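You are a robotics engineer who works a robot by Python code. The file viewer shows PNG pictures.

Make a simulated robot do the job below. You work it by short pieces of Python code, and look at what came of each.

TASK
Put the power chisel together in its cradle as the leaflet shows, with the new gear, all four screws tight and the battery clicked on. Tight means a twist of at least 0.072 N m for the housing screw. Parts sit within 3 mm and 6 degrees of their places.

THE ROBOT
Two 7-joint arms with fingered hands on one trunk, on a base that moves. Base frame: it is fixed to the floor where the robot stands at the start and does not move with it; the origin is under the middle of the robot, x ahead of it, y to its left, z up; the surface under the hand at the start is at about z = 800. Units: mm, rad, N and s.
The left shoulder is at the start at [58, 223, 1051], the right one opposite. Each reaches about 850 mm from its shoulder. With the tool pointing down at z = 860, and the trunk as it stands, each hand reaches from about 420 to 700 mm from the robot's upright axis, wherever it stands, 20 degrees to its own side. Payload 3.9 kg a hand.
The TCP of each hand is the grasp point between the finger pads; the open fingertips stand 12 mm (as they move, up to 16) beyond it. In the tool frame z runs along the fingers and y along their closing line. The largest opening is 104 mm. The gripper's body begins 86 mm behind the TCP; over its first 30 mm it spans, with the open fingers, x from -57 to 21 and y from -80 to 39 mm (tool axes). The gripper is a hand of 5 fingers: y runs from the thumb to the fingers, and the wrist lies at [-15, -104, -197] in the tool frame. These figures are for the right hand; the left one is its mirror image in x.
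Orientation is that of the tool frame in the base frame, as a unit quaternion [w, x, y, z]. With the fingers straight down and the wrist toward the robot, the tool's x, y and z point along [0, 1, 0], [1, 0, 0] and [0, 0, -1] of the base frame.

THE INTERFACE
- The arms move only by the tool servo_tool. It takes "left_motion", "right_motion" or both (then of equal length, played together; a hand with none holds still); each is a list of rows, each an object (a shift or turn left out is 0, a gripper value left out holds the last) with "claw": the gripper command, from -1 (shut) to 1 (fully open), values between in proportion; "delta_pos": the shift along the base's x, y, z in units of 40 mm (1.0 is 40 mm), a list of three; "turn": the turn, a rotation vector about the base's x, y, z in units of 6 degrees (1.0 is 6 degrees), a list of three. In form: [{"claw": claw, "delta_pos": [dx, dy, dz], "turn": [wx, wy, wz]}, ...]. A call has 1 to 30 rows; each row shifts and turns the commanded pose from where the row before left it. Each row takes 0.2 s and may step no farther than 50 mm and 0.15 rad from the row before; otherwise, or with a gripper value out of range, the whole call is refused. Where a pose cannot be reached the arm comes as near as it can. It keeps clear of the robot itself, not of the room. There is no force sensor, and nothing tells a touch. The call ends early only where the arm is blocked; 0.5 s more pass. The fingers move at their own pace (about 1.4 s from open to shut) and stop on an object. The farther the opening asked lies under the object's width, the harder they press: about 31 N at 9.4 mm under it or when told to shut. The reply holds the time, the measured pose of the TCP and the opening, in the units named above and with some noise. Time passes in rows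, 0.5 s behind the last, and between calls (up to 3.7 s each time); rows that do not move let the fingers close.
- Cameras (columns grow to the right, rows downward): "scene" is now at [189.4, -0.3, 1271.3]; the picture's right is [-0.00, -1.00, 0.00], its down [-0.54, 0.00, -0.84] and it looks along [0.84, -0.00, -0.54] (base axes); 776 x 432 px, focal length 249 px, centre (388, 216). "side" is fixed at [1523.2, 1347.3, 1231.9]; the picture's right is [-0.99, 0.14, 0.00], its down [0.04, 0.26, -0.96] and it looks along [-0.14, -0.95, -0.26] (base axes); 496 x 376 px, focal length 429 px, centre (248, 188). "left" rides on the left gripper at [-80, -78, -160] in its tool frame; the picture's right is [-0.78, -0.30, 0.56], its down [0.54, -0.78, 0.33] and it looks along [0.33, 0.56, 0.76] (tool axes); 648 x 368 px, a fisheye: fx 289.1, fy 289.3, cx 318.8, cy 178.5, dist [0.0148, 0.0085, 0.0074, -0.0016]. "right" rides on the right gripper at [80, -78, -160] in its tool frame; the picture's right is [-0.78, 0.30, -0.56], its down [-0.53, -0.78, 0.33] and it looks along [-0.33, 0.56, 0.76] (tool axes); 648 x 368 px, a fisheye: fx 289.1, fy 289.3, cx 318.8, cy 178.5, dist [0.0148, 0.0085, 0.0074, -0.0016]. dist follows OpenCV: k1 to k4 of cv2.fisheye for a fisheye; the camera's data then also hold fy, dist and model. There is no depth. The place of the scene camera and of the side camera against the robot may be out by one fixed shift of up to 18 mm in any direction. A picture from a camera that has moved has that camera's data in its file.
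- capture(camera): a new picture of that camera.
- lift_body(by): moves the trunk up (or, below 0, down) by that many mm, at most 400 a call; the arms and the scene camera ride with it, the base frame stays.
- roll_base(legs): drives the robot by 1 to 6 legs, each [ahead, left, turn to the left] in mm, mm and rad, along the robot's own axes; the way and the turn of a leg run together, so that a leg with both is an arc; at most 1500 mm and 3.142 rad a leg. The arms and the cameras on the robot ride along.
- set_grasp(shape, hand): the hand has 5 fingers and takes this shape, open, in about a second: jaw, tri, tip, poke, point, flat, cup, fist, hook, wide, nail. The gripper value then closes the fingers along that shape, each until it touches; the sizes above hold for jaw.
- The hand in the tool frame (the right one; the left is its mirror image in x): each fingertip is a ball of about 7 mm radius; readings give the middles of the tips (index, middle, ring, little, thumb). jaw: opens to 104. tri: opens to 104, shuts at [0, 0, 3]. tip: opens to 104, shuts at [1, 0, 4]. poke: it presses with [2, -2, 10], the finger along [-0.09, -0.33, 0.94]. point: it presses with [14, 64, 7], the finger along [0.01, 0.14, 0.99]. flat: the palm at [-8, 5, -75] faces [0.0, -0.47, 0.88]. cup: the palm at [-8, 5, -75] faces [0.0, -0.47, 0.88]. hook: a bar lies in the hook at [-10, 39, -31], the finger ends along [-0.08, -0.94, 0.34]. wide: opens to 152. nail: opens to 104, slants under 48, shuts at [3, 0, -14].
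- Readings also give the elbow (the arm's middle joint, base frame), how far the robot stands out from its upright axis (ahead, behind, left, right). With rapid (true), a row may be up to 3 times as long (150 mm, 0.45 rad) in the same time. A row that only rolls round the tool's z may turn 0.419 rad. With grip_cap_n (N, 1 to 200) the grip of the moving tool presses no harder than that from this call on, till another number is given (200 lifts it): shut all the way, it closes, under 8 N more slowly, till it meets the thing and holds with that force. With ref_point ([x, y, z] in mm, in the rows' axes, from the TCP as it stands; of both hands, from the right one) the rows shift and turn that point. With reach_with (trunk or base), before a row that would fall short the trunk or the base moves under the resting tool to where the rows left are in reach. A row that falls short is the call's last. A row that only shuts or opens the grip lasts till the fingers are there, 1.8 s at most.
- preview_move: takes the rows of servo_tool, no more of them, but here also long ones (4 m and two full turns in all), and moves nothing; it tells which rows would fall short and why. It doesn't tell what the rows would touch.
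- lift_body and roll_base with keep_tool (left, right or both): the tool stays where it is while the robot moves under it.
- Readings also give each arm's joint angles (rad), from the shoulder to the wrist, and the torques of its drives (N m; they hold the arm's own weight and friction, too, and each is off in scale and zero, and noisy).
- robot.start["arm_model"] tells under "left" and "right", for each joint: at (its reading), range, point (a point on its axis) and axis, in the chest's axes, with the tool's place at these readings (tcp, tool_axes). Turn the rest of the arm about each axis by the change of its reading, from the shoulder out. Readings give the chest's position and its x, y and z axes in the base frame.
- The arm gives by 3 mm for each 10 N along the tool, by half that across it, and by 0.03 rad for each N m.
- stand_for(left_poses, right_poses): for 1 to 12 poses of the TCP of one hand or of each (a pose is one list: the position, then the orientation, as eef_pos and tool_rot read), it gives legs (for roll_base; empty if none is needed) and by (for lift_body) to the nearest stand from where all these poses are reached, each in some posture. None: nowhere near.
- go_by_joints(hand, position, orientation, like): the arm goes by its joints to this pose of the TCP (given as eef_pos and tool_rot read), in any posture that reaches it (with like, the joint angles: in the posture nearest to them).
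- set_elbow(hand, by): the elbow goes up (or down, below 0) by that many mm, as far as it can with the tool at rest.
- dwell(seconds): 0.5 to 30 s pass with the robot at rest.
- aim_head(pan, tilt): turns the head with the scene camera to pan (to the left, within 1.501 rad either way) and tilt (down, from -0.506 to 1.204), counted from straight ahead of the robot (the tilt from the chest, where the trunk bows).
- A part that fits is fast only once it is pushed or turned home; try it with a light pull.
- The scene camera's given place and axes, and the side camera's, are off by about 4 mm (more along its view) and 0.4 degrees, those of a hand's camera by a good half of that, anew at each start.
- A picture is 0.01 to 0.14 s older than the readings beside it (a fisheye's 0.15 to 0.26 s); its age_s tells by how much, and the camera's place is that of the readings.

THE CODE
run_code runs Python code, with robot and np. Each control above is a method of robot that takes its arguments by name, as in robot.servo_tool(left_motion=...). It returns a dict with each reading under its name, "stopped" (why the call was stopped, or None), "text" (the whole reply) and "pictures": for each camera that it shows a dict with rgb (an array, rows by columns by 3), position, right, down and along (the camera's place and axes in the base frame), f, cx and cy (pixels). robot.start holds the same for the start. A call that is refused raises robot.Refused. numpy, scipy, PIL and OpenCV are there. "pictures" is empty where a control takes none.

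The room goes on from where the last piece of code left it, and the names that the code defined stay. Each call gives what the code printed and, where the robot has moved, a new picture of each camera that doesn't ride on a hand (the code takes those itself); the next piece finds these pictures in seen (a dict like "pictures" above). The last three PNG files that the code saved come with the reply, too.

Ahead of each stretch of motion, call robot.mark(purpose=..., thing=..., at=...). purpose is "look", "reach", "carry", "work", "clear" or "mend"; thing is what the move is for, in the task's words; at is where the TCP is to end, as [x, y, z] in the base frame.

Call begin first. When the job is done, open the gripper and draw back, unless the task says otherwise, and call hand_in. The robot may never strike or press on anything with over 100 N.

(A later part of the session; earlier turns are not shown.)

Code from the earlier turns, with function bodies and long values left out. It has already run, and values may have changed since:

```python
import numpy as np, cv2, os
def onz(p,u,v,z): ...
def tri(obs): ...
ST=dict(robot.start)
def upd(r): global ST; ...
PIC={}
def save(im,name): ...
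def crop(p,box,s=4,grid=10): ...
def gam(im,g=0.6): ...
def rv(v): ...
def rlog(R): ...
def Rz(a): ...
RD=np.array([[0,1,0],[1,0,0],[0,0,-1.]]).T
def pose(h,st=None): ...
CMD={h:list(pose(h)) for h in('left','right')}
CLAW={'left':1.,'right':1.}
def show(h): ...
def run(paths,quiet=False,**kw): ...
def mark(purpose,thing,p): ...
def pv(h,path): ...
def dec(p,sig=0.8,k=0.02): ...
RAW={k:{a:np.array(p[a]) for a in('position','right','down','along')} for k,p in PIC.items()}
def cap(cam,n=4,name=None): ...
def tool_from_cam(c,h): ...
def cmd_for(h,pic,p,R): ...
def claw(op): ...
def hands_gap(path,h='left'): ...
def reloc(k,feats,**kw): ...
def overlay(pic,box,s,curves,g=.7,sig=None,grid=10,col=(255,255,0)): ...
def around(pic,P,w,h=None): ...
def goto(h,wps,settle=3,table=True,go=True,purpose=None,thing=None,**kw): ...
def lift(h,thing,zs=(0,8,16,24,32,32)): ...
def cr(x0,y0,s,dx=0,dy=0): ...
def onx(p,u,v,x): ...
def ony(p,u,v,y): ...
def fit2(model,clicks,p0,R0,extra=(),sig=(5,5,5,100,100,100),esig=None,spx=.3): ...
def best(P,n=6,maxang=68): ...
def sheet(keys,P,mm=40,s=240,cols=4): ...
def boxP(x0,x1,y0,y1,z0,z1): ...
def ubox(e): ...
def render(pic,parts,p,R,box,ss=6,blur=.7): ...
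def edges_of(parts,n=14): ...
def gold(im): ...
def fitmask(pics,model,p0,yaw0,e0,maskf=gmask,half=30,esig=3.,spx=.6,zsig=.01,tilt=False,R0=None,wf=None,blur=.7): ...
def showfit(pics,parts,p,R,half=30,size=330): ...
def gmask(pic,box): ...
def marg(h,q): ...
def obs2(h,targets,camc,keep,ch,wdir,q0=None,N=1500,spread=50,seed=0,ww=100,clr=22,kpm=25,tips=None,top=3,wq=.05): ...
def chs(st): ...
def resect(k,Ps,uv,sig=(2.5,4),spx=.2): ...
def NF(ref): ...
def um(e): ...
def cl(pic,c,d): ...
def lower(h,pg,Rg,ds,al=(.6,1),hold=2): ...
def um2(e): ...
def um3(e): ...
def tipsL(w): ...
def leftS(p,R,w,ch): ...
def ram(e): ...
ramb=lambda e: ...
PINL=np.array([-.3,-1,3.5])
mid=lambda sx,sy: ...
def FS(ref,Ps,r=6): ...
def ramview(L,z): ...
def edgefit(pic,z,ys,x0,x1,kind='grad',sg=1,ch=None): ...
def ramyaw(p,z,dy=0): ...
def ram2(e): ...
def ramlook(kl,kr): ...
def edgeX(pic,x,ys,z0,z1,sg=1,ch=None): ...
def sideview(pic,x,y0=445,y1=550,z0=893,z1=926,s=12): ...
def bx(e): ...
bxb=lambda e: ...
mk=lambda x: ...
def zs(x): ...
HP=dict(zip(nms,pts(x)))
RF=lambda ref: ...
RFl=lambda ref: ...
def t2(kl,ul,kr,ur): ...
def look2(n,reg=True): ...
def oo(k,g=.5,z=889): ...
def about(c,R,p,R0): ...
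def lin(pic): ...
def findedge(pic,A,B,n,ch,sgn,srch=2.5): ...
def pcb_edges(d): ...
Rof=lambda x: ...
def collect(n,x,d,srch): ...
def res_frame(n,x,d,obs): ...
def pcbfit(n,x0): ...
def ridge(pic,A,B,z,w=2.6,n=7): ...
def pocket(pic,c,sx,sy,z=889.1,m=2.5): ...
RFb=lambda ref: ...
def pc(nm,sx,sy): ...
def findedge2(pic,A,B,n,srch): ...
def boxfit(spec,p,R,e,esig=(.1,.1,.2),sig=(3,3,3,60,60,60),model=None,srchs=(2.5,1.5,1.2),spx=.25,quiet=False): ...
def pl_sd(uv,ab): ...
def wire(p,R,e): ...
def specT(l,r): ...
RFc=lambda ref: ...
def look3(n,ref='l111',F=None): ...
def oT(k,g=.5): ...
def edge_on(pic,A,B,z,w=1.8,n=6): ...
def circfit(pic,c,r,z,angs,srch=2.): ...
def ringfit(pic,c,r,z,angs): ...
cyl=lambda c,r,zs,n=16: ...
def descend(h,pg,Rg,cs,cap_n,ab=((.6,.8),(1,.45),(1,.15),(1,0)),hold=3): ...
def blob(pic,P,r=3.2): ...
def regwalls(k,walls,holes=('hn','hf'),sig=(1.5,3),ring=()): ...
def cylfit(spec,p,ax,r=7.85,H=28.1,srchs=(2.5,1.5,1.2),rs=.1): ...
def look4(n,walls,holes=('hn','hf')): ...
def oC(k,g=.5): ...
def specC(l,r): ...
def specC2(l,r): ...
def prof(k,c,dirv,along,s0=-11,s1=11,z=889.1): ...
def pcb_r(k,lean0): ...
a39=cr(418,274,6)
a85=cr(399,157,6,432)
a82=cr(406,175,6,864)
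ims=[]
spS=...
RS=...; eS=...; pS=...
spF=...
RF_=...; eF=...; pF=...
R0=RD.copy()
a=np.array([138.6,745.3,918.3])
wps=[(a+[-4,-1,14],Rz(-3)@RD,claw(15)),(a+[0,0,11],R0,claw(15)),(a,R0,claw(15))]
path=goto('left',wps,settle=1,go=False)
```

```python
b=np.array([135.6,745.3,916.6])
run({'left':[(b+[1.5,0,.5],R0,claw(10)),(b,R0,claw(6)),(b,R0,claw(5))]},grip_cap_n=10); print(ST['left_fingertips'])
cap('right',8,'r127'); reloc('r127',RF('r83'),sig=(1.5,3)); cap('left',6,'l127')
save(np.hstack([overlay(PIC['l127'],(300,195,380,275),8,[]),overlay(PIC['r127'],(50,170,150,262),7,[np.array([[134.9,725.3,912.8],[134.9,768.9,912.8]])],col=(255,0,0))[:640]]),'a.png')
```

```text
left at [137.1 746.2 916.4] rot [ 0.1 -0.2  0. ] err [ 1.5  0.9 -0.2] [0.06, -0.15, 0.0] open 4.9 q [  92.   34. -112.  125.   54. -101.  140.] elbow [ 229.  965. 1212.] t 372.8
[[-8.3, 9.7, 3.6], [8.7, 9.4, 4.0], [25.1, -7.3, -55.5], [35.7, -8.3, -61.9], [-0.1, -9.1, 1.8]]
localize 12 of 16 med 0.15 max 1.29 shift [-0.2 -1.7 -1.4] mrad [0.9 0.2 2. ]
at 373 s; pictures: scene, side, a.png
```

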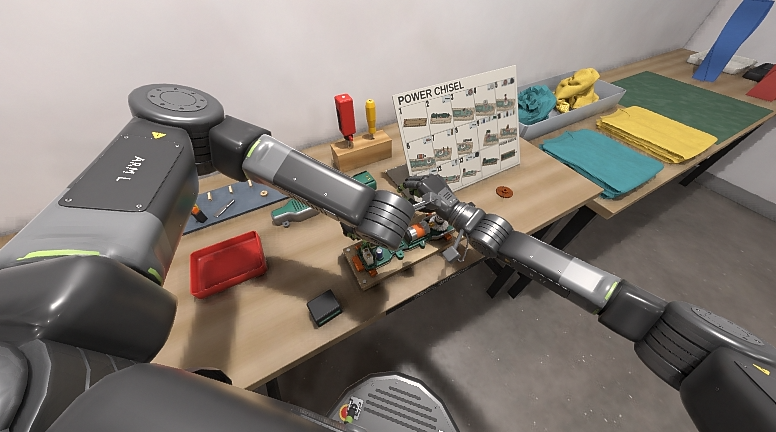

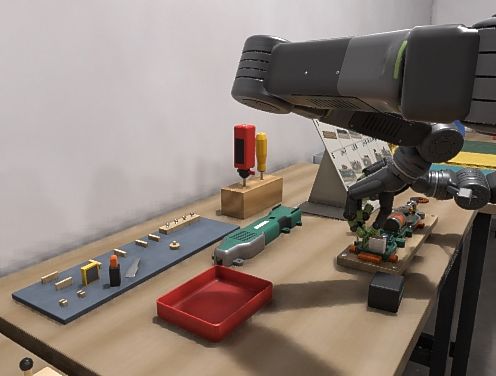

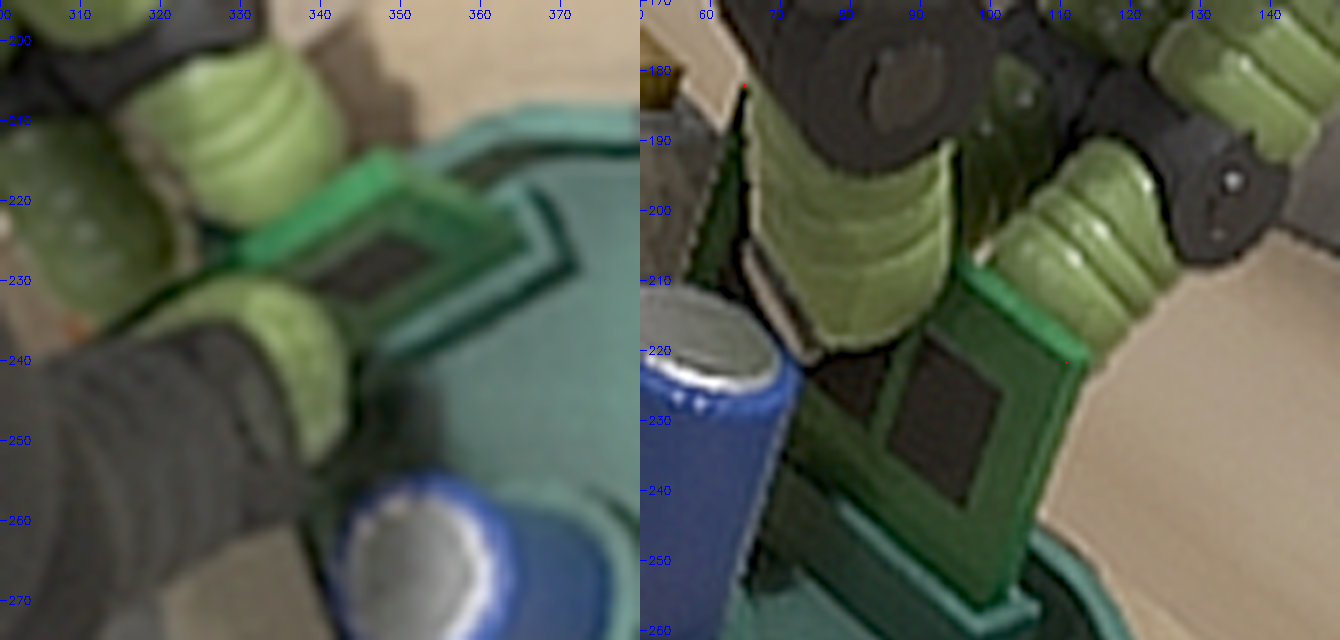

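```python
p0,R0=CMD['left']
Rg=Rz(45)@RD; pinch=np.array([445.4,1104.3,895.]); pg=pinch-Rg@np.array([0.1,-.6,3.5])
wps=[(p0+[0,0,26],R0,claw(16)),(p0+[40,40,42],Rz(8)@RD,claw(22)),(pg+[-25,-25,52],Rg,claw(28)),(pg+[0,0,44],Rg,claw(28)),(pg+[0,0,30],Rg,claw(28))]
sv=CLAW['left']; CLAW['left']=claw(14)
path=goto('left',wps,settle=4,go=False); print(hands_gap(path,'left')); r=pv('left',path); CLAW['left']=sv
```

```text
left 20 rows; ik err 0.0 q [ 101.   88. -117.   95.   52.  -81.  106.] {'cradle': (24.0, 4, 0), 'lid': (43.0, 0, 8), 'red': (46.0, 4, 9), 'table': (56.0, 4, 0)}
78
every row is in reach
at 373 s; pictures: scene, side
```

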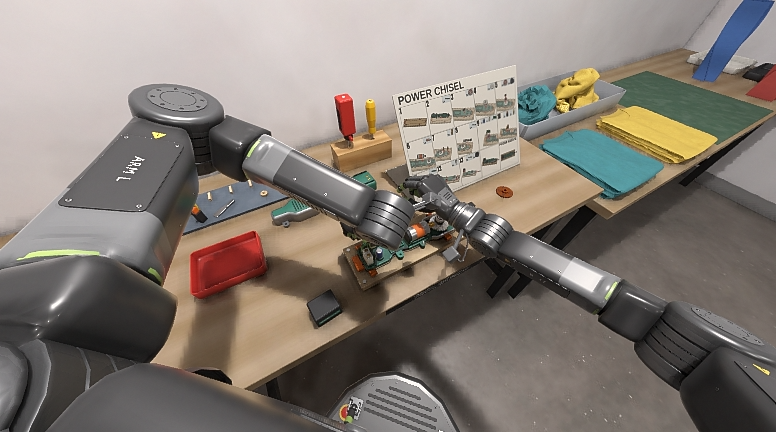

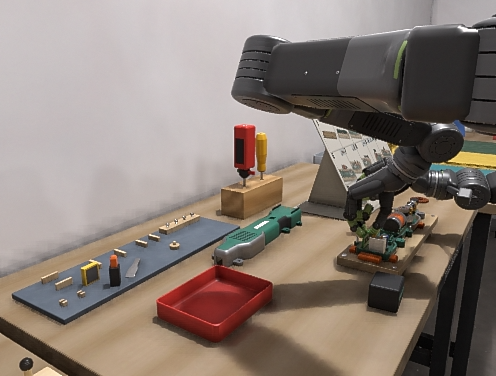

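```python
mark('reach','switch',path[-1][0])
run({'left':[(p0+[.3,0,2],R0,claw(13))]+path},grip_cap_n=40)
cap('left',6,'l128');cap('right',8,'r128'); reloc('r128',RF('r83'),sig=(1.5,3))
save(overlay(PIC['l128'],(280,160,420,300),7,wire(np.array([445.4,1104.3,869.2]),Rz(45),(15.5,17.8,33)),g=.6,col=(255,0,0)),'a.png')
save(overlay(PIC['r128'],(0,160,190,350),5,[np.array([[134.9,725.3,912.8],[134.9,768.9,912.8]])],col=(255,0,0)),'b.png'); print(ST['left_fingertips'],tool_from_cam(PIC['l128'],'left')[0])
```

```text
left at [ 445.5 1106.1  928.1] rot [ 0.4 -0.  45. ] err [-0.4  1.4 -0.4] [0.35, 0.11, 0.02] open 27.1 q [  95.   88. -110.   95.   52.  -82.  106.] elbow [ 169. 1257. 1211.] t 377.7
localize 12 of 16 med 0.11 max 0.27 shift [-0.2 -1.9  0.2] mrad [ 0.5 -0.9  3.4]
[[-8.4, 20.8, 3.9], [8.3, 20.4, 3.9], [25.1, -7.3, -55.5], [35.7, -8.3, -61.9], [0.0, -22.1, 2.9]] [ 447.2 1105.8  928.7]
at 378 s; pictures: scene, side, a.png, b.png
```

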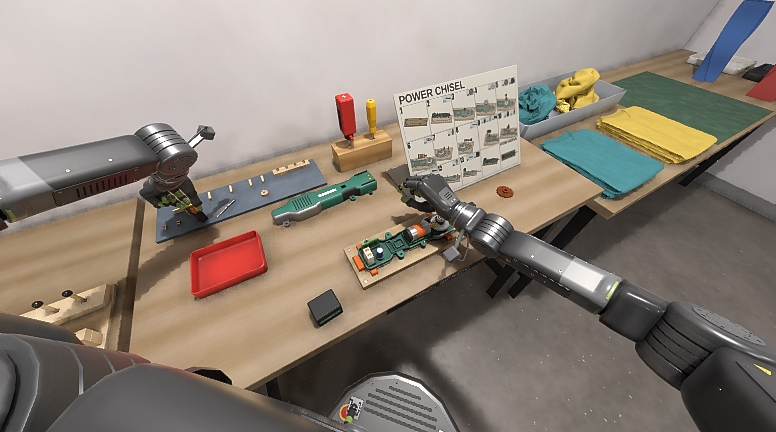

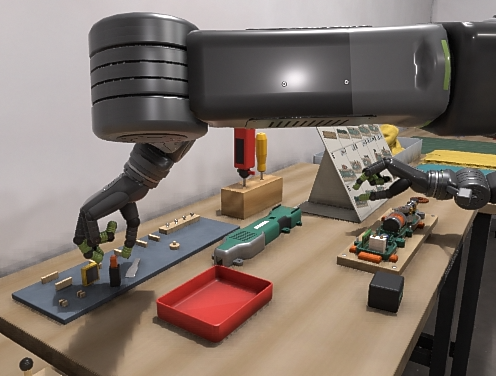

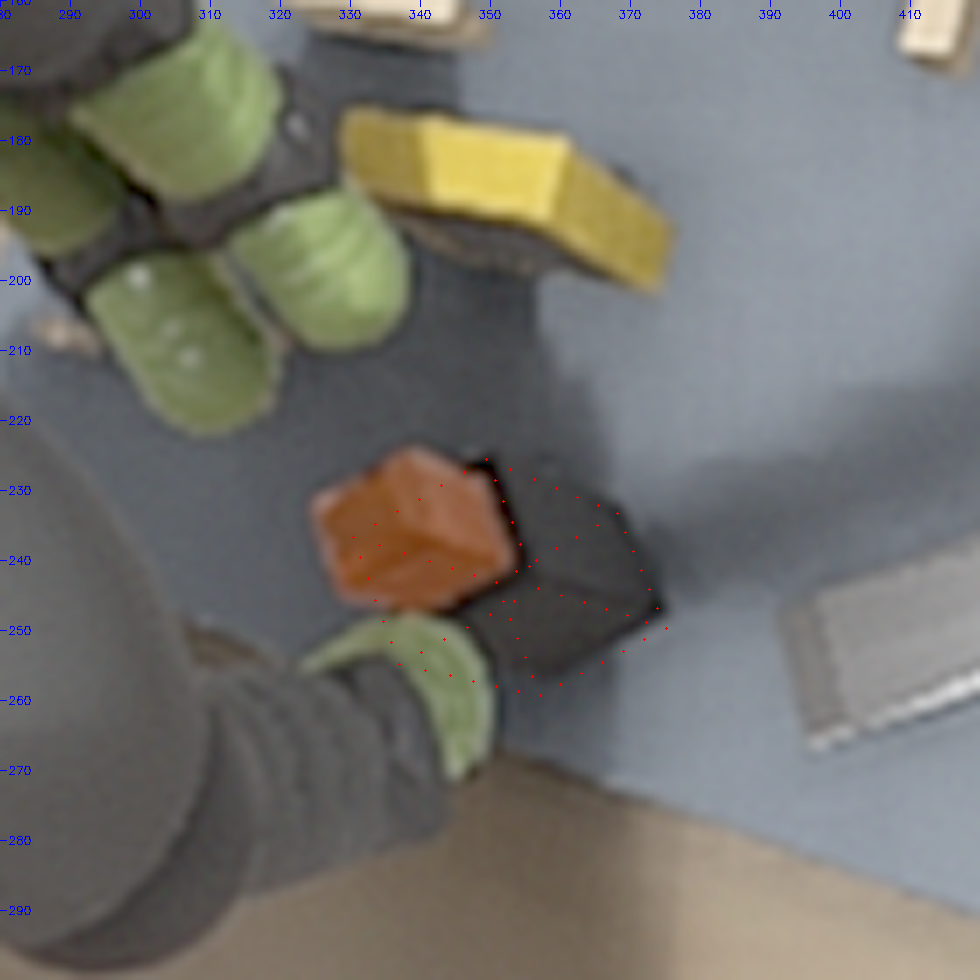

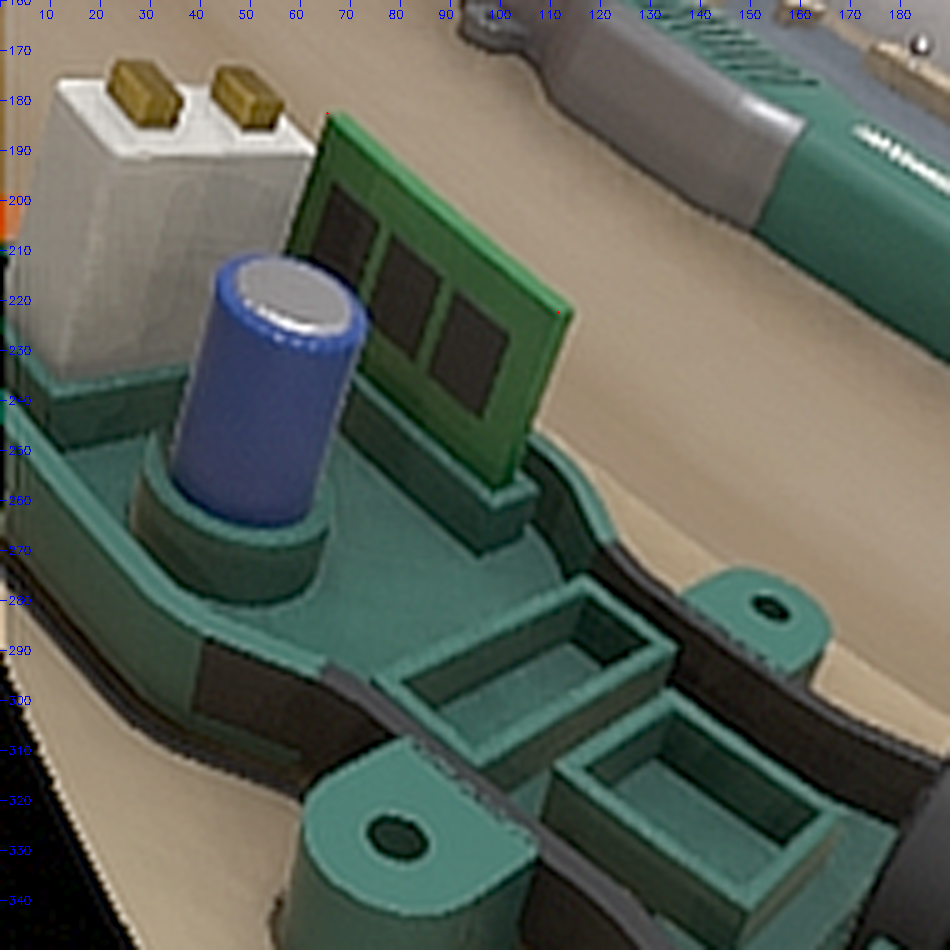

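```python
c=cr(280,160,7)
ck=cl(PIC['l128'],c,dict(bnf=(668,608),bff=(622,502),bnr=(548,680),tnf=(528,572),tff=(490,456)))
p1,R1,e1=fit2(bx,ck,np.array([445.4,1104.3,869.2]),Rz(45),extra=(15.3,17.5,33),esig=(.4,.4,.5),sig=(4,4,.7,3,3,30),spx=.4)
p1,R1,e1=boxfit({'l128':[('bnf','bnr',.15,.85),('bnf','bff',.15,.85),('bff','tff',.1,.6),('tff','tnf',.1,.5)]},p1,R1,e1,esig=(.3,.3,.3),sig=(2,2,.3,2,2,30),srchs=(1.2,1.2))
yaw=np.degrees(rlog(R1))[2]; Rg=Rz(yaw)@RD
want=np.r_[p1[:2],895.]-Rg@np.array([0.1,-.6,3.5])
pg,Rg=cmd_for('left',PIC['l128'],want,Rg); pg[2]-=.5; print(want,pg,np.degrees(rlog(Rg@RD.T)))
```

```text
fit [446.99, 1104.36, 869.11] turn [-0.  -0.1  0.3] extra [14.76, 17.26, 33.18] sd [0.22, 0.42, 0.69] [0.2 0.2 0.9] rms [0.5, 0.3, 0.22, 1.1, 0.69]
box [447.05, 1102.96, 869.13] rot [-0.1, -0.1, 46.7] size [15.24, 17.27, 33.23] sd [0.25, 0.32, 0.3] [0.1, 0.1, 1.3] res [0.2, 0.1, -0.3, -0.1]
[ 447.5 1103.3  898.5] [ 446.2 1102.2  897.8] [-0.4 -0.1 46.6]
at 378 s; pictures: none, as the robot has not moved
```

```python
Rg=Rz(45.5)@RD; want=np.array([447.,1103.7,895.3])-Rg@np.array([0.1,-.6,3.5])
pg,Rg=cmd_for('left',PIC['l128'],want,Rg); pg[2]-=.5
mark('reach','switch',pg)
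descend('left',pg,Rg,(27,26,24,22),11)
cap('left',6,'l129')
lift('left','switch',(0,6,14,22,22))
cap('left',6,'l130')
save(np.hstack([gam(crop(dec(PIC[k],1.),(280,170,390,280),6),.6) for k in('l129','l130')]),'a.png')
```

```text
left at [ 448.5 1104.4  898.1] rot [-0.  -0.1 45.5] err [2.3 1.5 0. ] [0.31, 0.12, 0.08] open 11.1 q [  91.   86. -112.   93.   51.  -78.  110.] elbow [ 176. 1250. 1210.] t 380.7
[[-9.6, 8.2, 2.6], [8.8, 13.1, 3.6], [25.6, -6.0, -63.0], [35.6, -7.7, -68.8], [-1.3, -11.3, 1.9]]
left at [ 448.  1104.3  918.9] rot [-0.  -0.1 45.5] err [ 1.8  1.3 -1.2] [0.31, 0.12, 0.08] open 11.0 q [  93.   87. -110.   95.   51.  -81.  108.] elbow [ 171. 1257. 1208.] t 381.8
[[-7.5, 9.4, 3.4], [8.8, 13.1, 3.6], [25.5, -5.1, -65.3], [36.9, -6.0, -69.8], [-1.3, -11.3, 1.9]]
at 382 s; pictures: scene, side, a.png
```

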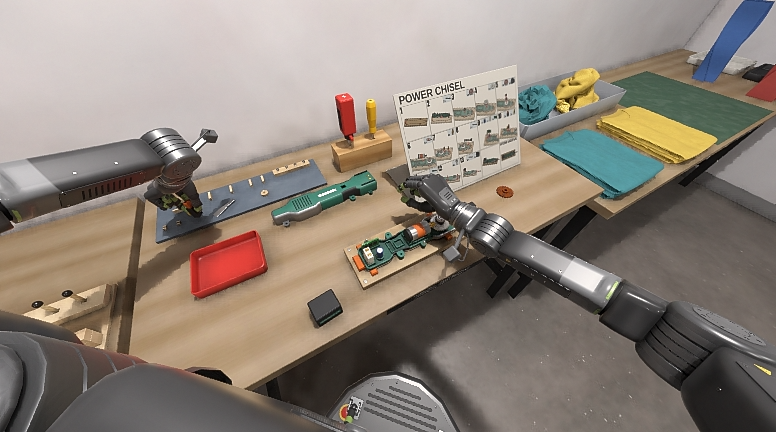

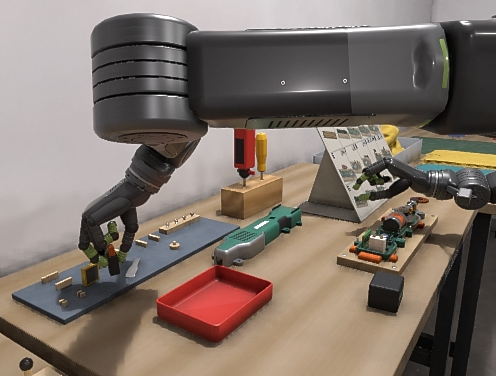

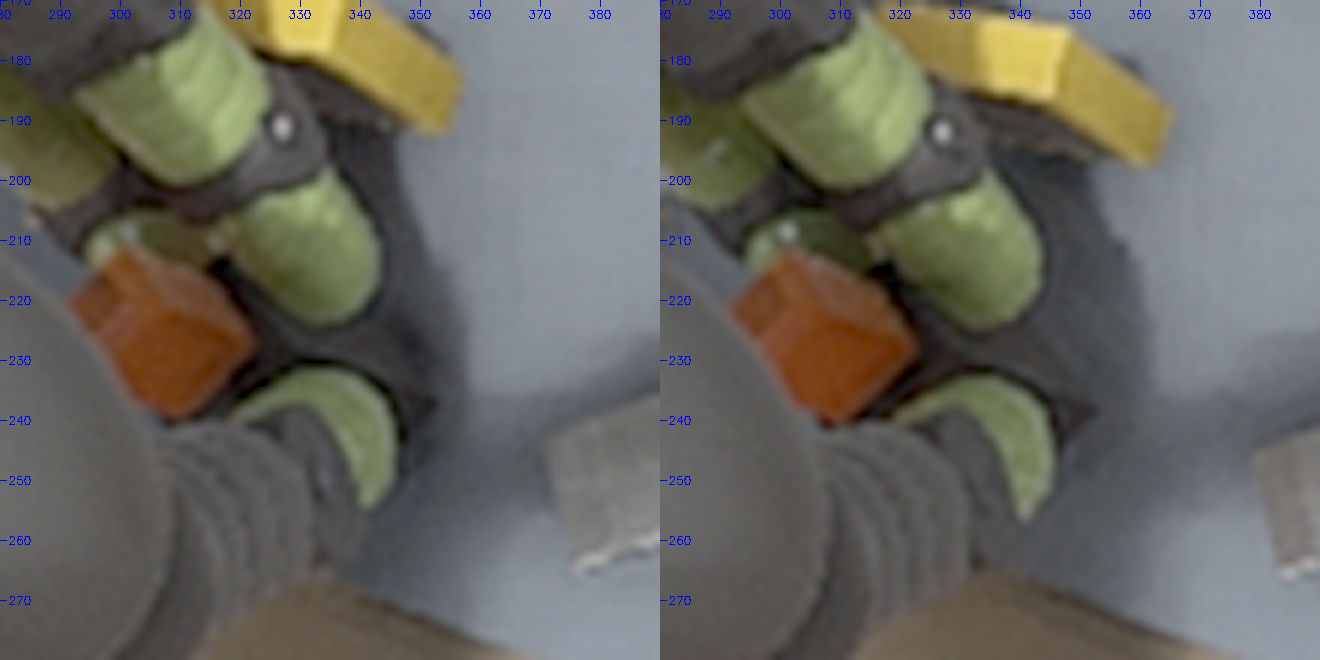

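```python
p0,R0=CMD['left']; Rpl=Rz(.7)@RD
ppl=np.array([115.0,679.0,924.5])
wps=[(p0+[-20,-15,38],R0,-1),(ppl+[35,60,38],Rpl,-1),(ppl+[3,6,30],Rpl,-1),(ppl,Rpl,-1)]
path=goto('left',wps,settle=5,go=False); print([hands_gap(path[:i+1],'left') for i in range(12,len(path)-3)]); print([p[0].round(0).tolist() for p in path[-12:-4]])
print(hands_gap(path+[(ppl-[0,0,14],Rpl,-1)],'left')); r=pv('left',path)
pr,Rr=pose('right'); print((pr+np.array(ST['right_fingertips'])@Rr.T).round(0))
```

```text
left 23 rows; ik err 0.0 q [  88.   23. -104.  112.   56. -104.  136.] {'cradle': (21.0, 4, 17), 'lid': (49.0, 0, 6), 'red': (53.0, 4, 5), 'works': (-1.0, 0, 17), 'table': (53.0, 4, 17)}
gap between the arms 27
[94, 92, 70, 43, 27, 27, 27, 27]
[[207.0, 811.0, 962.0], [185.0, 783.0, 962.0], [163.0, 755.0, 962.0], [143.0, 726.0, 960.0], [126.0, 698.0, 954.0], [117.0, 682.0, 936.0], [115.0, 679.0, 924.0], [115.0, 679.0, 924.0]]
27
every row is in reach
[[205. 630. 968.]
 [159. 603. 980.]
 [157. 585. 980.]
 [154. 572. 983.]
 [190. 627. 947.]]
at 382 s; pictures: scene, side
```

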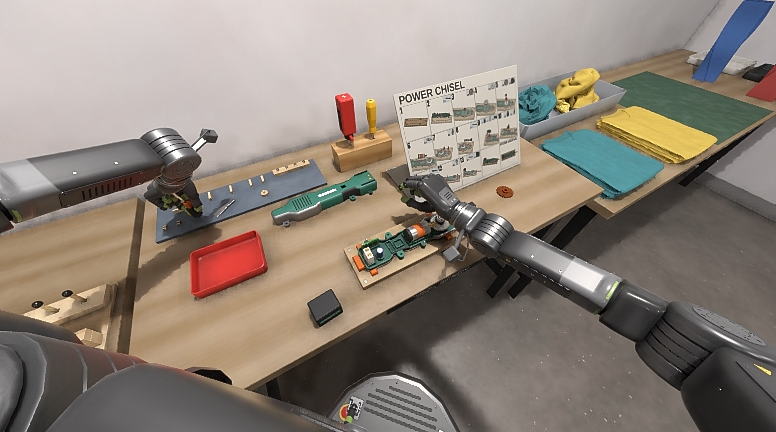

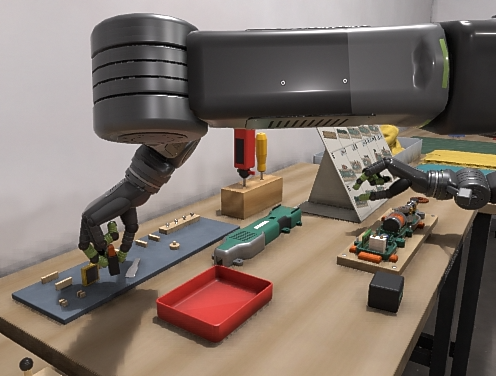

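```python
mark('carry','switch',ppl); run({'left':path})
cap('left',6,'l131');cap('right',8,'r131'); reloc('r131',RF('r83'),sig=(1.5,3))
save(overlay(PIC['l131'],(280,170,420,310),7,[np.array(list(HP.values()))],col=(255,0,0),g=.55),'a.png')
save(overlay(PIC['r131'],(90,200,220,350),7,[np.array(list(HP.values()))],col=(255,0,0),g=.5),'b.png'); print(ST['left_fingertips'],tool_from_cam(PIC['l131'],'left')[0])
```

```text
left at [115.2 680.2 924.5] rot [0.4 0.1 0.8] err [0.2 1.2 0. ] [0.41, 0.07, 0.07] open 9.4 q [  92.   22. -109.  113.   60. -100.  139.] elbow [ 206.  904. 1221.] t 387.3
localize: too few 1
[[-8.7, 8.3, 3.2], [10.0, 13.0, 2.6], [25.3, -3.3, -64.1], [36.9, -6.0, -69.8], [0.1, -11.0, 1.9]] [116.7 679.9 924.2]
at 387 s; pictures: scene, side, a.png, b.png
```

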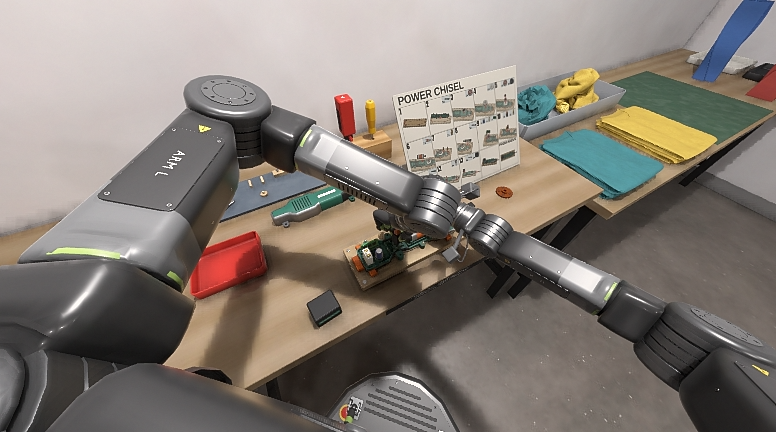

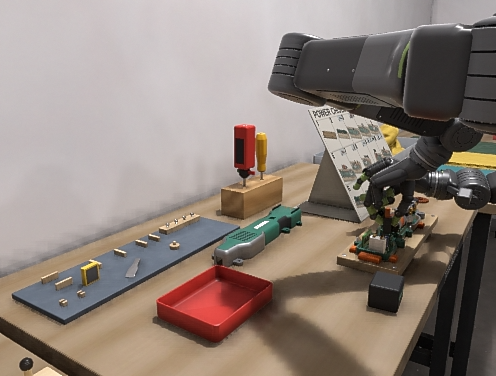

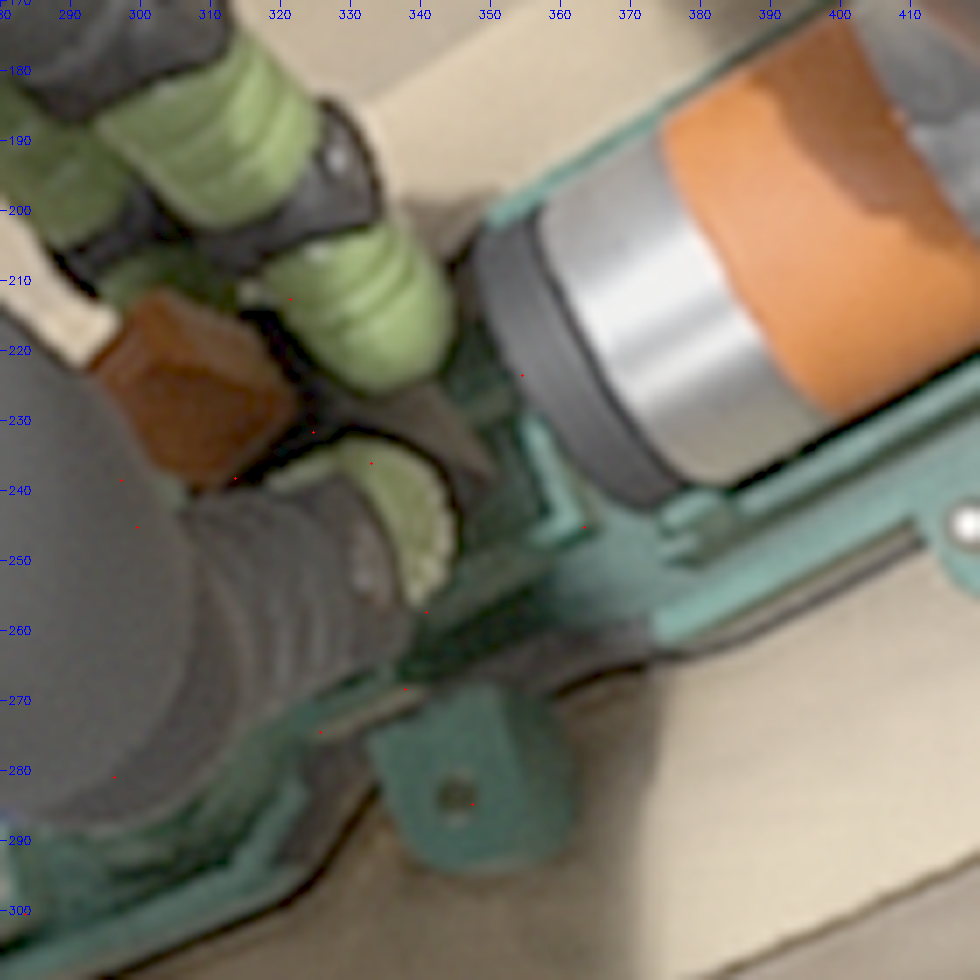

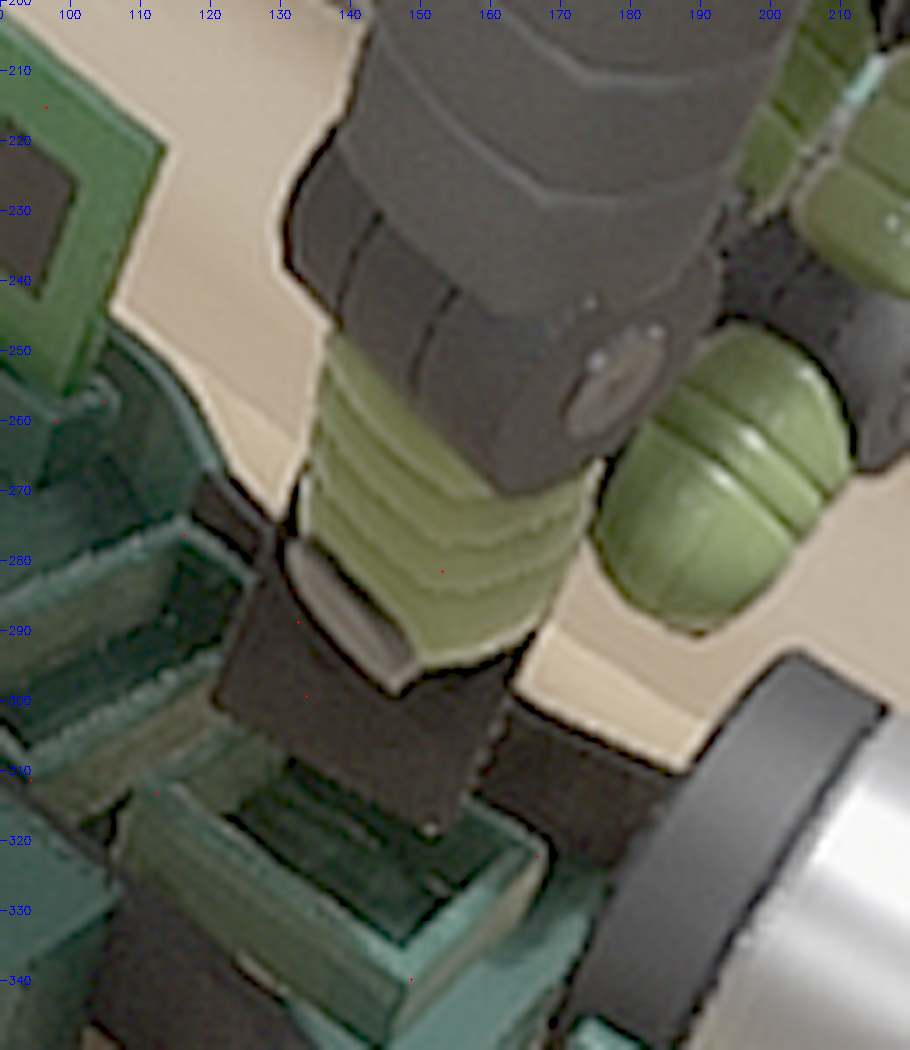

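```python
for a in('position','right','down','along'): PIC['r131'][a]=PIC['r128'][a].copy()
RAW.pop('r131',None)
cR=cr(90,200,7); cL=cr(280,170,7)
resect('r131',[HP[k] for k in('sw_nf','sw_ff','sw_nr','fil_fr','fil_nf')],cR([(403,963),(538,850),(142,777),(182,526),(25,765)]),sig=(.7,2),spx=.5)
resect('l131',[HP['hn'],HP['sw_nf'],[82,629,900.6]],cL([(457,795),(571,520),(968,525)]),sig=(1.5,3),spx=.4)
ck=cl(PIC['r131'],cR,dict(bnr=(213,702),bnf=(437,838)))+[(PIC['r131'],'vnr',cR([(250,612),(278,545)])),(PIC['r131'],'vnf',cR([(500,725),(535,640)]))]
ck+=cl(PIC['l131'],cL,dict(bnf=(497,478),bff=(438,385),tff=(258,310)))
pS,RS,e=fit2(bx,ck,np.array([116,684,895.]),Rz(20),extra=(15.4,17.5,33),esig=(.2,.2,.3),spx=.4,sig=(5,5,3,100,100,200))
pt,Rt=tool_from_cam(PIC['l131'],'left'); tips=pt+np.array(ST['left_fingertips'])@Rt.T; print(pt,((tips-pS)@RS).round(1))
save(np.hstack([overlay(PIC['l131'],(285,195,375,275),8,wire(pS,RS,e),col=(255,0,0),g=.5),overlay(PIC['r131'],(110,240,200,332),7,wire(pS,RS,e),col=(255,0,0),g=.5)[:640]]),'a.png')
print('motor rear top',onx(PIC['r131'],*cR([(790,648)])[0],116).round(1), onx(PIC['l131'],*cL([(500,360)])[0],116).round(1),ony(PIC['l131'],*cL([(500,360)])[0],660).round(1))
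```

```text
resect [ 0.1 -0.9 -0.4 -0.5  0.  -0. ] [[0.1, 0.4], [-0.9, -0.7], [1.3, 0.4], [-0.1, -0.3], [0.0, 0.1]]
resect [-2.  -1.5  0.6  0.   0.2 -1.4] [[-0.0, -0.2], [-0.5, -0.2], [0.9, 0.4]]
fit [115.28, 681.86, 897.55] turn [ 1.2  0.7 -5.1] extra [15.04, 16.96, 33.11] sd [0.6, 0.4, 0.63] [1.1 1.6 1.4] rms [0.47, 1.07, 0.32, 0.33, 1.06, 0.76, 0.81]
[114.8 678.3 924.7] [[  4.4 -13.2  24.2]
 [ 13.6   3.7  24.6]
 [  1.3  23.7  90.9]
 [  1.5  35.7  96.4]
 [-12.1   0.   25.2]]
motor rear top [116.  658.  920.3] [116.  661.7 912.3] [114.  660.  916.6]
at 387 s; pictures: a.png
```

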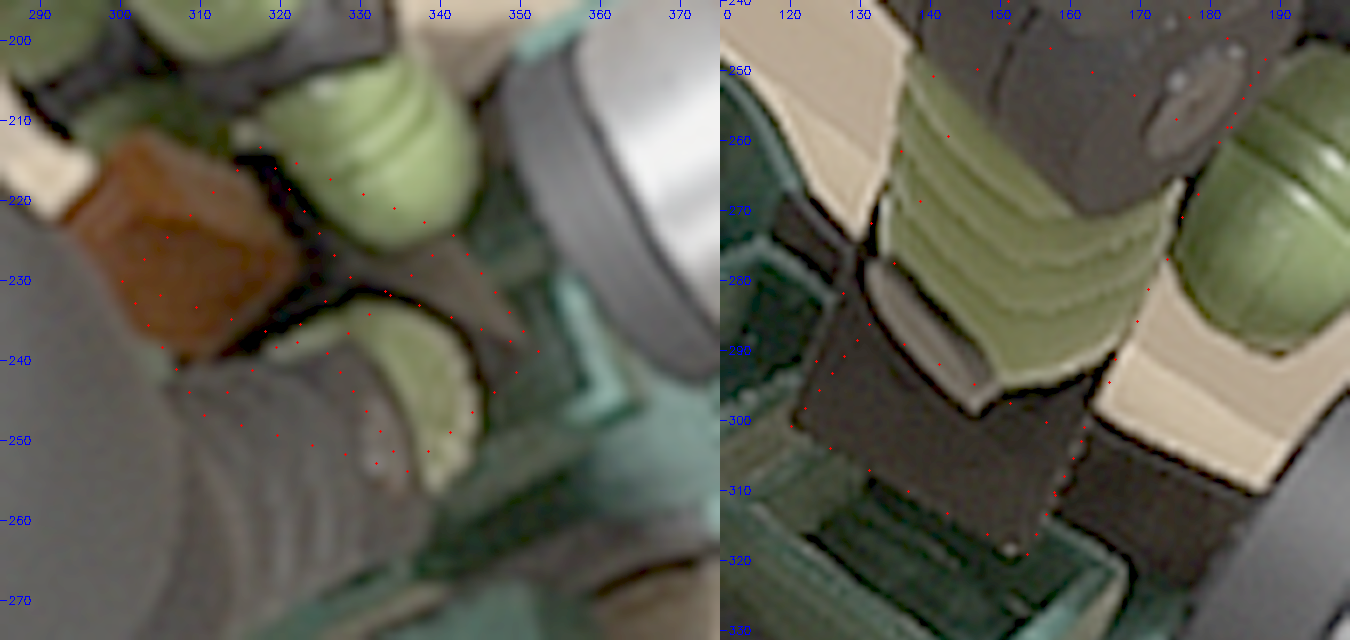

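```python
p0,R0=CMD['left']; Rd=Rz(-7)@R0; pd=np.array([228.,775.,886.5])
wps=[(p0+[0,2,26],R0,-1),(pd+[-15,-12,60],Rd,-1),(pd+[0,0,30],Rd,-1),(pd+[0,0,6],Rd,-1)]
path=goto('left',wps,settle=0,go=False); path+=[(pd+[0,0,z],Rd,-1) for z in(3,1,0,0)]; print(hands_gap(path,'left'),[p[0].round(0).tolist() for p in path])
mark('mend','switch',pd); run({'left':path})
cap('left',6,'l132'); print(ST['left_fingertips'])
save(overlay(PIC['l132'],(280,180,390,290),8,[],g=.55),'a.png')
```

```text
left 8 rows; ik err 0.0 q [  93.   48. -119.  120.   44.  -83.  122.] {'cradle': (31.0, 17, 7), 'lid': (52.0, 6, 7), 'works': (5.0, 0, 0), 'table': (21.0, 0, 7)}
gap between the arms 28
28 [[116.0, 680.0, 935.0], [127.0, 691.0, 948.0], [151.0, 711.0, 949.0], [177.0, 733.0, 948.0], [202.0, 753.0, 945.0], [220.0, 769.0, 929.0], [227.0, 775.0, 904.0], [228.0, 775.0, 892.0], [228.0, 775.0, 890.0], [228.0, 775.0, 888.0], [228.0, 775.0, 886.0], [228.0, 775.0, 886.0]]
left at [230.  775.5 886.9] rot [ 0.   0.  -6.3] err [2.  0.5 0.4] [0.0, 0.0, -0.02] open 9.5 q [  93.   48. -119.  119.   43.  -83.  122.] elbow [ 240. 1050. 1214.] t 389.7
[[-8.7, 8.3, 3.2], [10.0, 13.0, 2.6], [25.3, -3.3, -64.1], [36.9, -6.0, -69.8], [0.1, -11.0, 1.9]]
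at 390 s; pictures: scene, side, a.png
```

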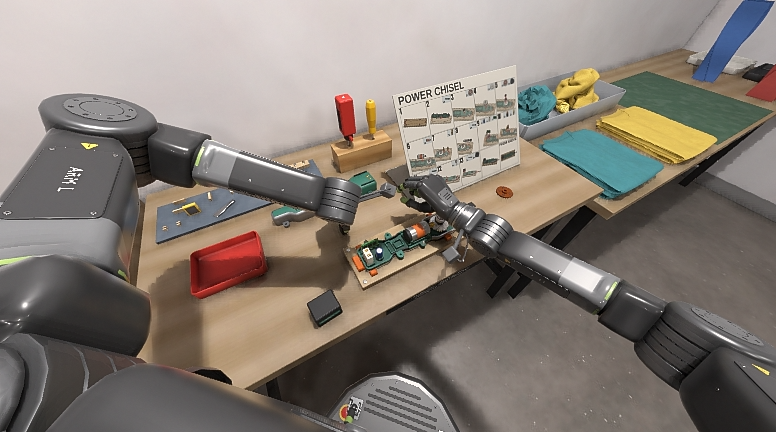

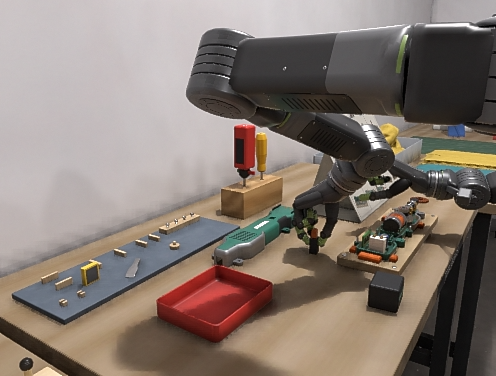

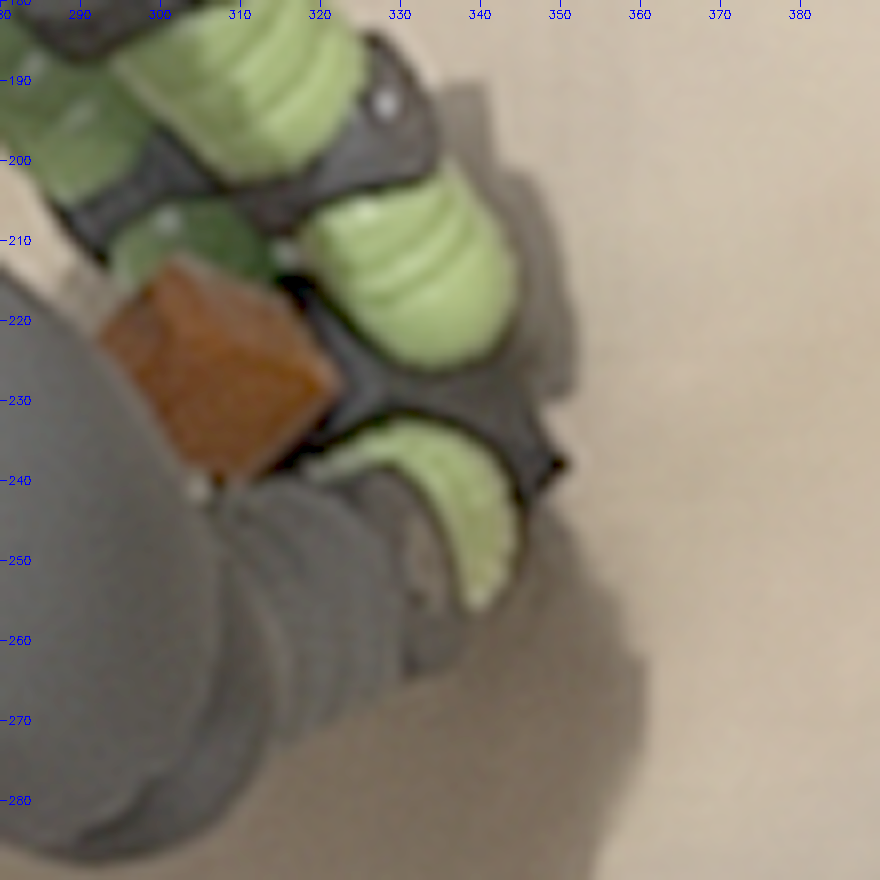

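```python
run({'left':[(pd+[0,0,-1],Rd,-1),(pd+[0,0,-2],Rd,-1),(pd+[0,0,-2],Rd,-1)]})
print(ST['left_fingertips'])
```

```text
left at [230.2 775.4 886.2] rot [-0.  -0.1 -6.3] err [2.2 0.4 1.7] [-0.05, -0.1, -0.02] open 9.9 q [  93.   48. -120.  119.   43.  -83.  123.] elbow [ 244. 1048. 1213.] t 390.6
[[-8.7, 8.3, 3.2], [8.5, 12.9, 3.7], [25.3, -3.3, -64.1], [36.9, -6.0, -69.8], [0.1, -11.0, 1.9]]
at 391 s; pictures: scene, side
```

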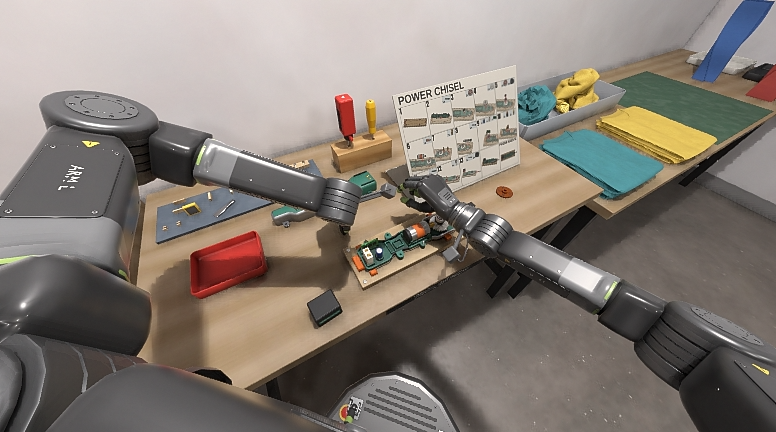

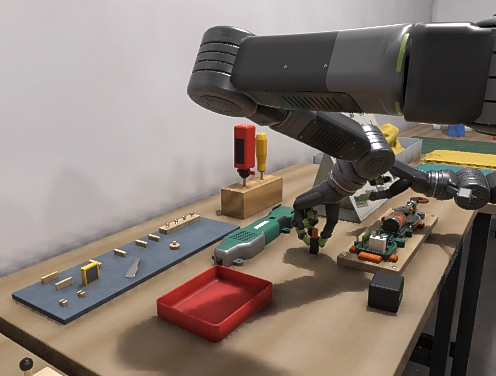

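```python
run({'left':[(pd+[0,0,-1],Rd,claw(16)),(pd+[0,0,0],Rd,claw(24)),(pd+[0,0,0],Rd,claw(32))]},grip_cap_n=40,quiet=True)
Rn=Rz(8)@RD; ph=np.array([229.,777.5,925.])
run({'left':[(pd+[0,.5,10],Rd,claw(36)),(pd+[.3,1.2,24],rv(.4*rlog(Rn@Rd.T))@Rd,claw(44)),(ph,rv(.8*rlog(Rn@Rd.T))@Rd,claw(54)),(ph,Rn,claw(60))]},quiet=True)
r=upd(robot.set_grasp(shape='tip',hand='left')); CLAW['left']=1.; show('left'); print(ST['left_fingertips'])
cap('left',6,'l133')
save(overlay(PIC['l133'],(300,190,400,290),9,wire(np.array([230.3,778.7,860]),Rz(8),(15.3,17.5,33)),g=.55,col=(255,0,0)),'a.png')
```

```text
left at [229.6 777.2 923.4] rot [0.  0.1 7.8] err [ 0.6 -0.3 -1.6] [0.04, 0.11, -0.21] open 96.5 q [  96.   46. -115.  118.   54.  -93.  131.] elbow [ 243. 1037. 1231.] t 395.0
[[-0.2, 57.4, 2.0], [9.3, -3.8, -46.0], [24.9, -6.7, -54.8], [35.2, -7.5, -61.5], [0.2, -59.2, 1.5]]
at 398 s; pictures: scene, side, a.png
```

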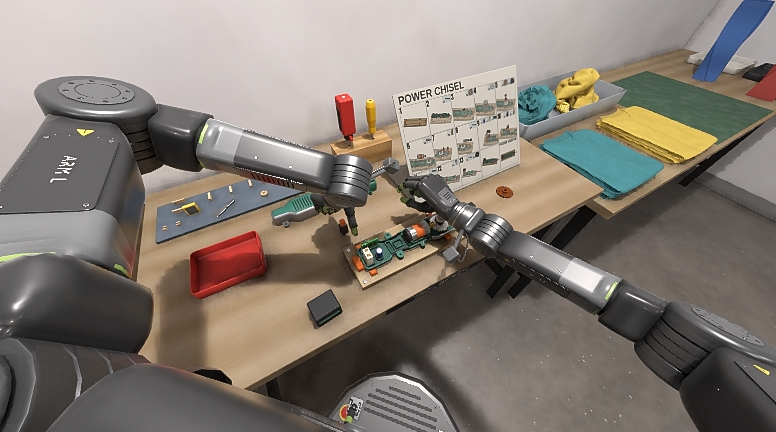

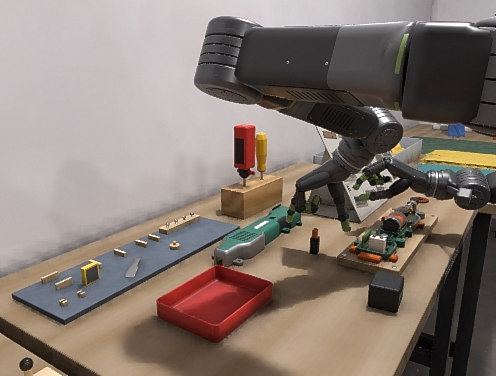

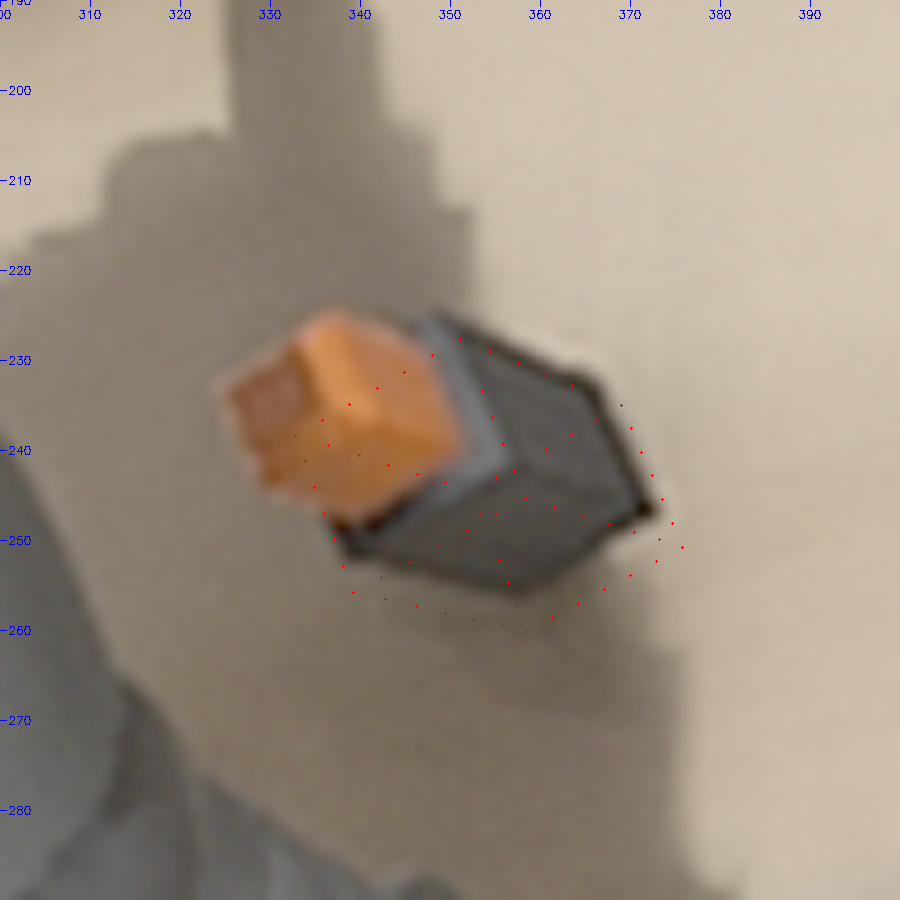

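```python
c=cr(300,190,9)
ck=cl(PIC['l133'],c,dict(bnf=(660,514),bff=(597,378),bnr=(525,598),tnr=(345,560),tff=(438,310),tnf=(510,468)))
p1,R1,e1=fit2(bx,ck,np.array([232,779,860.]),Rz(8),extra=(15.3,17.5,33),esig=(.4,.4,.5),sig=(4,4,.5,3,3,100),spx=.4)
p1,R1,e1=boxfit({'l133':[('bnf','bnr',.15,.85),('bnf','bff',.15,.85),('bff','tff',.15,.85),('bnr','tnr',.15,.85),('tnf','tff',.2,.8),('tnf','tnr',.1,.4)]},p1,R1,e1,esig=(.3,.3,.3),sig=(2,2,.3,2,2,30),srchs=(1.2,1.2))
print(tool_from_cam(PIC['l133'],'left')[0],CMD['left'][0])
```

```text
fit [233.58, 779.54, 859.92] turn [-0.  -0.1  1.9] extra [15.33, 16.76, 32.74] sd [0.25, 0.32, 0.5] [0.2 0.2 0.9] rms [0.34, 0.18, 0.58, 0.12, 0.05, 0.42]
box [233.47, 779.18, 860.0] rot [-0.1, -0.0, 11.1] size [15.84, 17.07, 34.44] sd [0.18, 0.2, 0.31] [0.1, 0.1, 1.0] res [0.0, -0.1, -0.1, 0.0, 0.9, -0.9]
[232.3 777.3 925.4] [229.  777.5 925. ]
at 398 s; pictures: none, as the robot has not moved
```

```python
Rg=Rz(10.3)@RD; want=np.array([233.5,779.35,884.5])-Rg@PINL
pg,Rg=cmd_for('left',PIC['l133'],want,Rg); pg+=[-.5,0,-1.]
p0,R0=CMD['left']
run({'left':[(np.r_[pg[:2],z],Rg,claw(c)) for z,c in((921,80),(914,62),(906,46),(898,34))]},quiet=True)
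descend('left',pg,Rg,(30,27,25,23),11)
cap('left',6,'l134')
lift('left','switch',(0,6,14,22,22))
cap('left',6,'l135')
save(np.hstack([gam(crop(dec(PIC[k],1.),(280,170,390,280),6),.6) for k in('l134','l135')]),'a.png')
```

```text
left at [230.5 780.2 886.8] rot [ 0.1  0.2 10.3] err [-0.2  0.3  0.2] [0.19, 0.25, -0.26] open 13.9 q [  91.   44. -116.  115.   51.  -92.  135.] elbow [ 245. 1029. 1208.] t 404.7
[[-1.0, 10.4, 3.5], [8.4, -2.6, -56.1], [25.3, -5.9, -62.7], [35.9, -6.4, -68.7], [0.0, -13.8, 1.5]]
left at [231.2 780.9 908.1] rot [ 0.   0.  10.3] err [ 0.6  0.9 -0.5] [0.12, 0.03, -0.26] open 13.9 q [  96.   45. -116.  117.   54.  -93.  134.] elbow [ 242. 1029. 1223.] t 405.9
[[-1.0, 10.4, 3.5], [7.8, -2.1, -58.4], [25.7, -4.6, -65.0], [37.4, -5.5, -70.3], [0.0, -13.8, 1.5]]
at 406 s; pictures: scene, side, a.png
```

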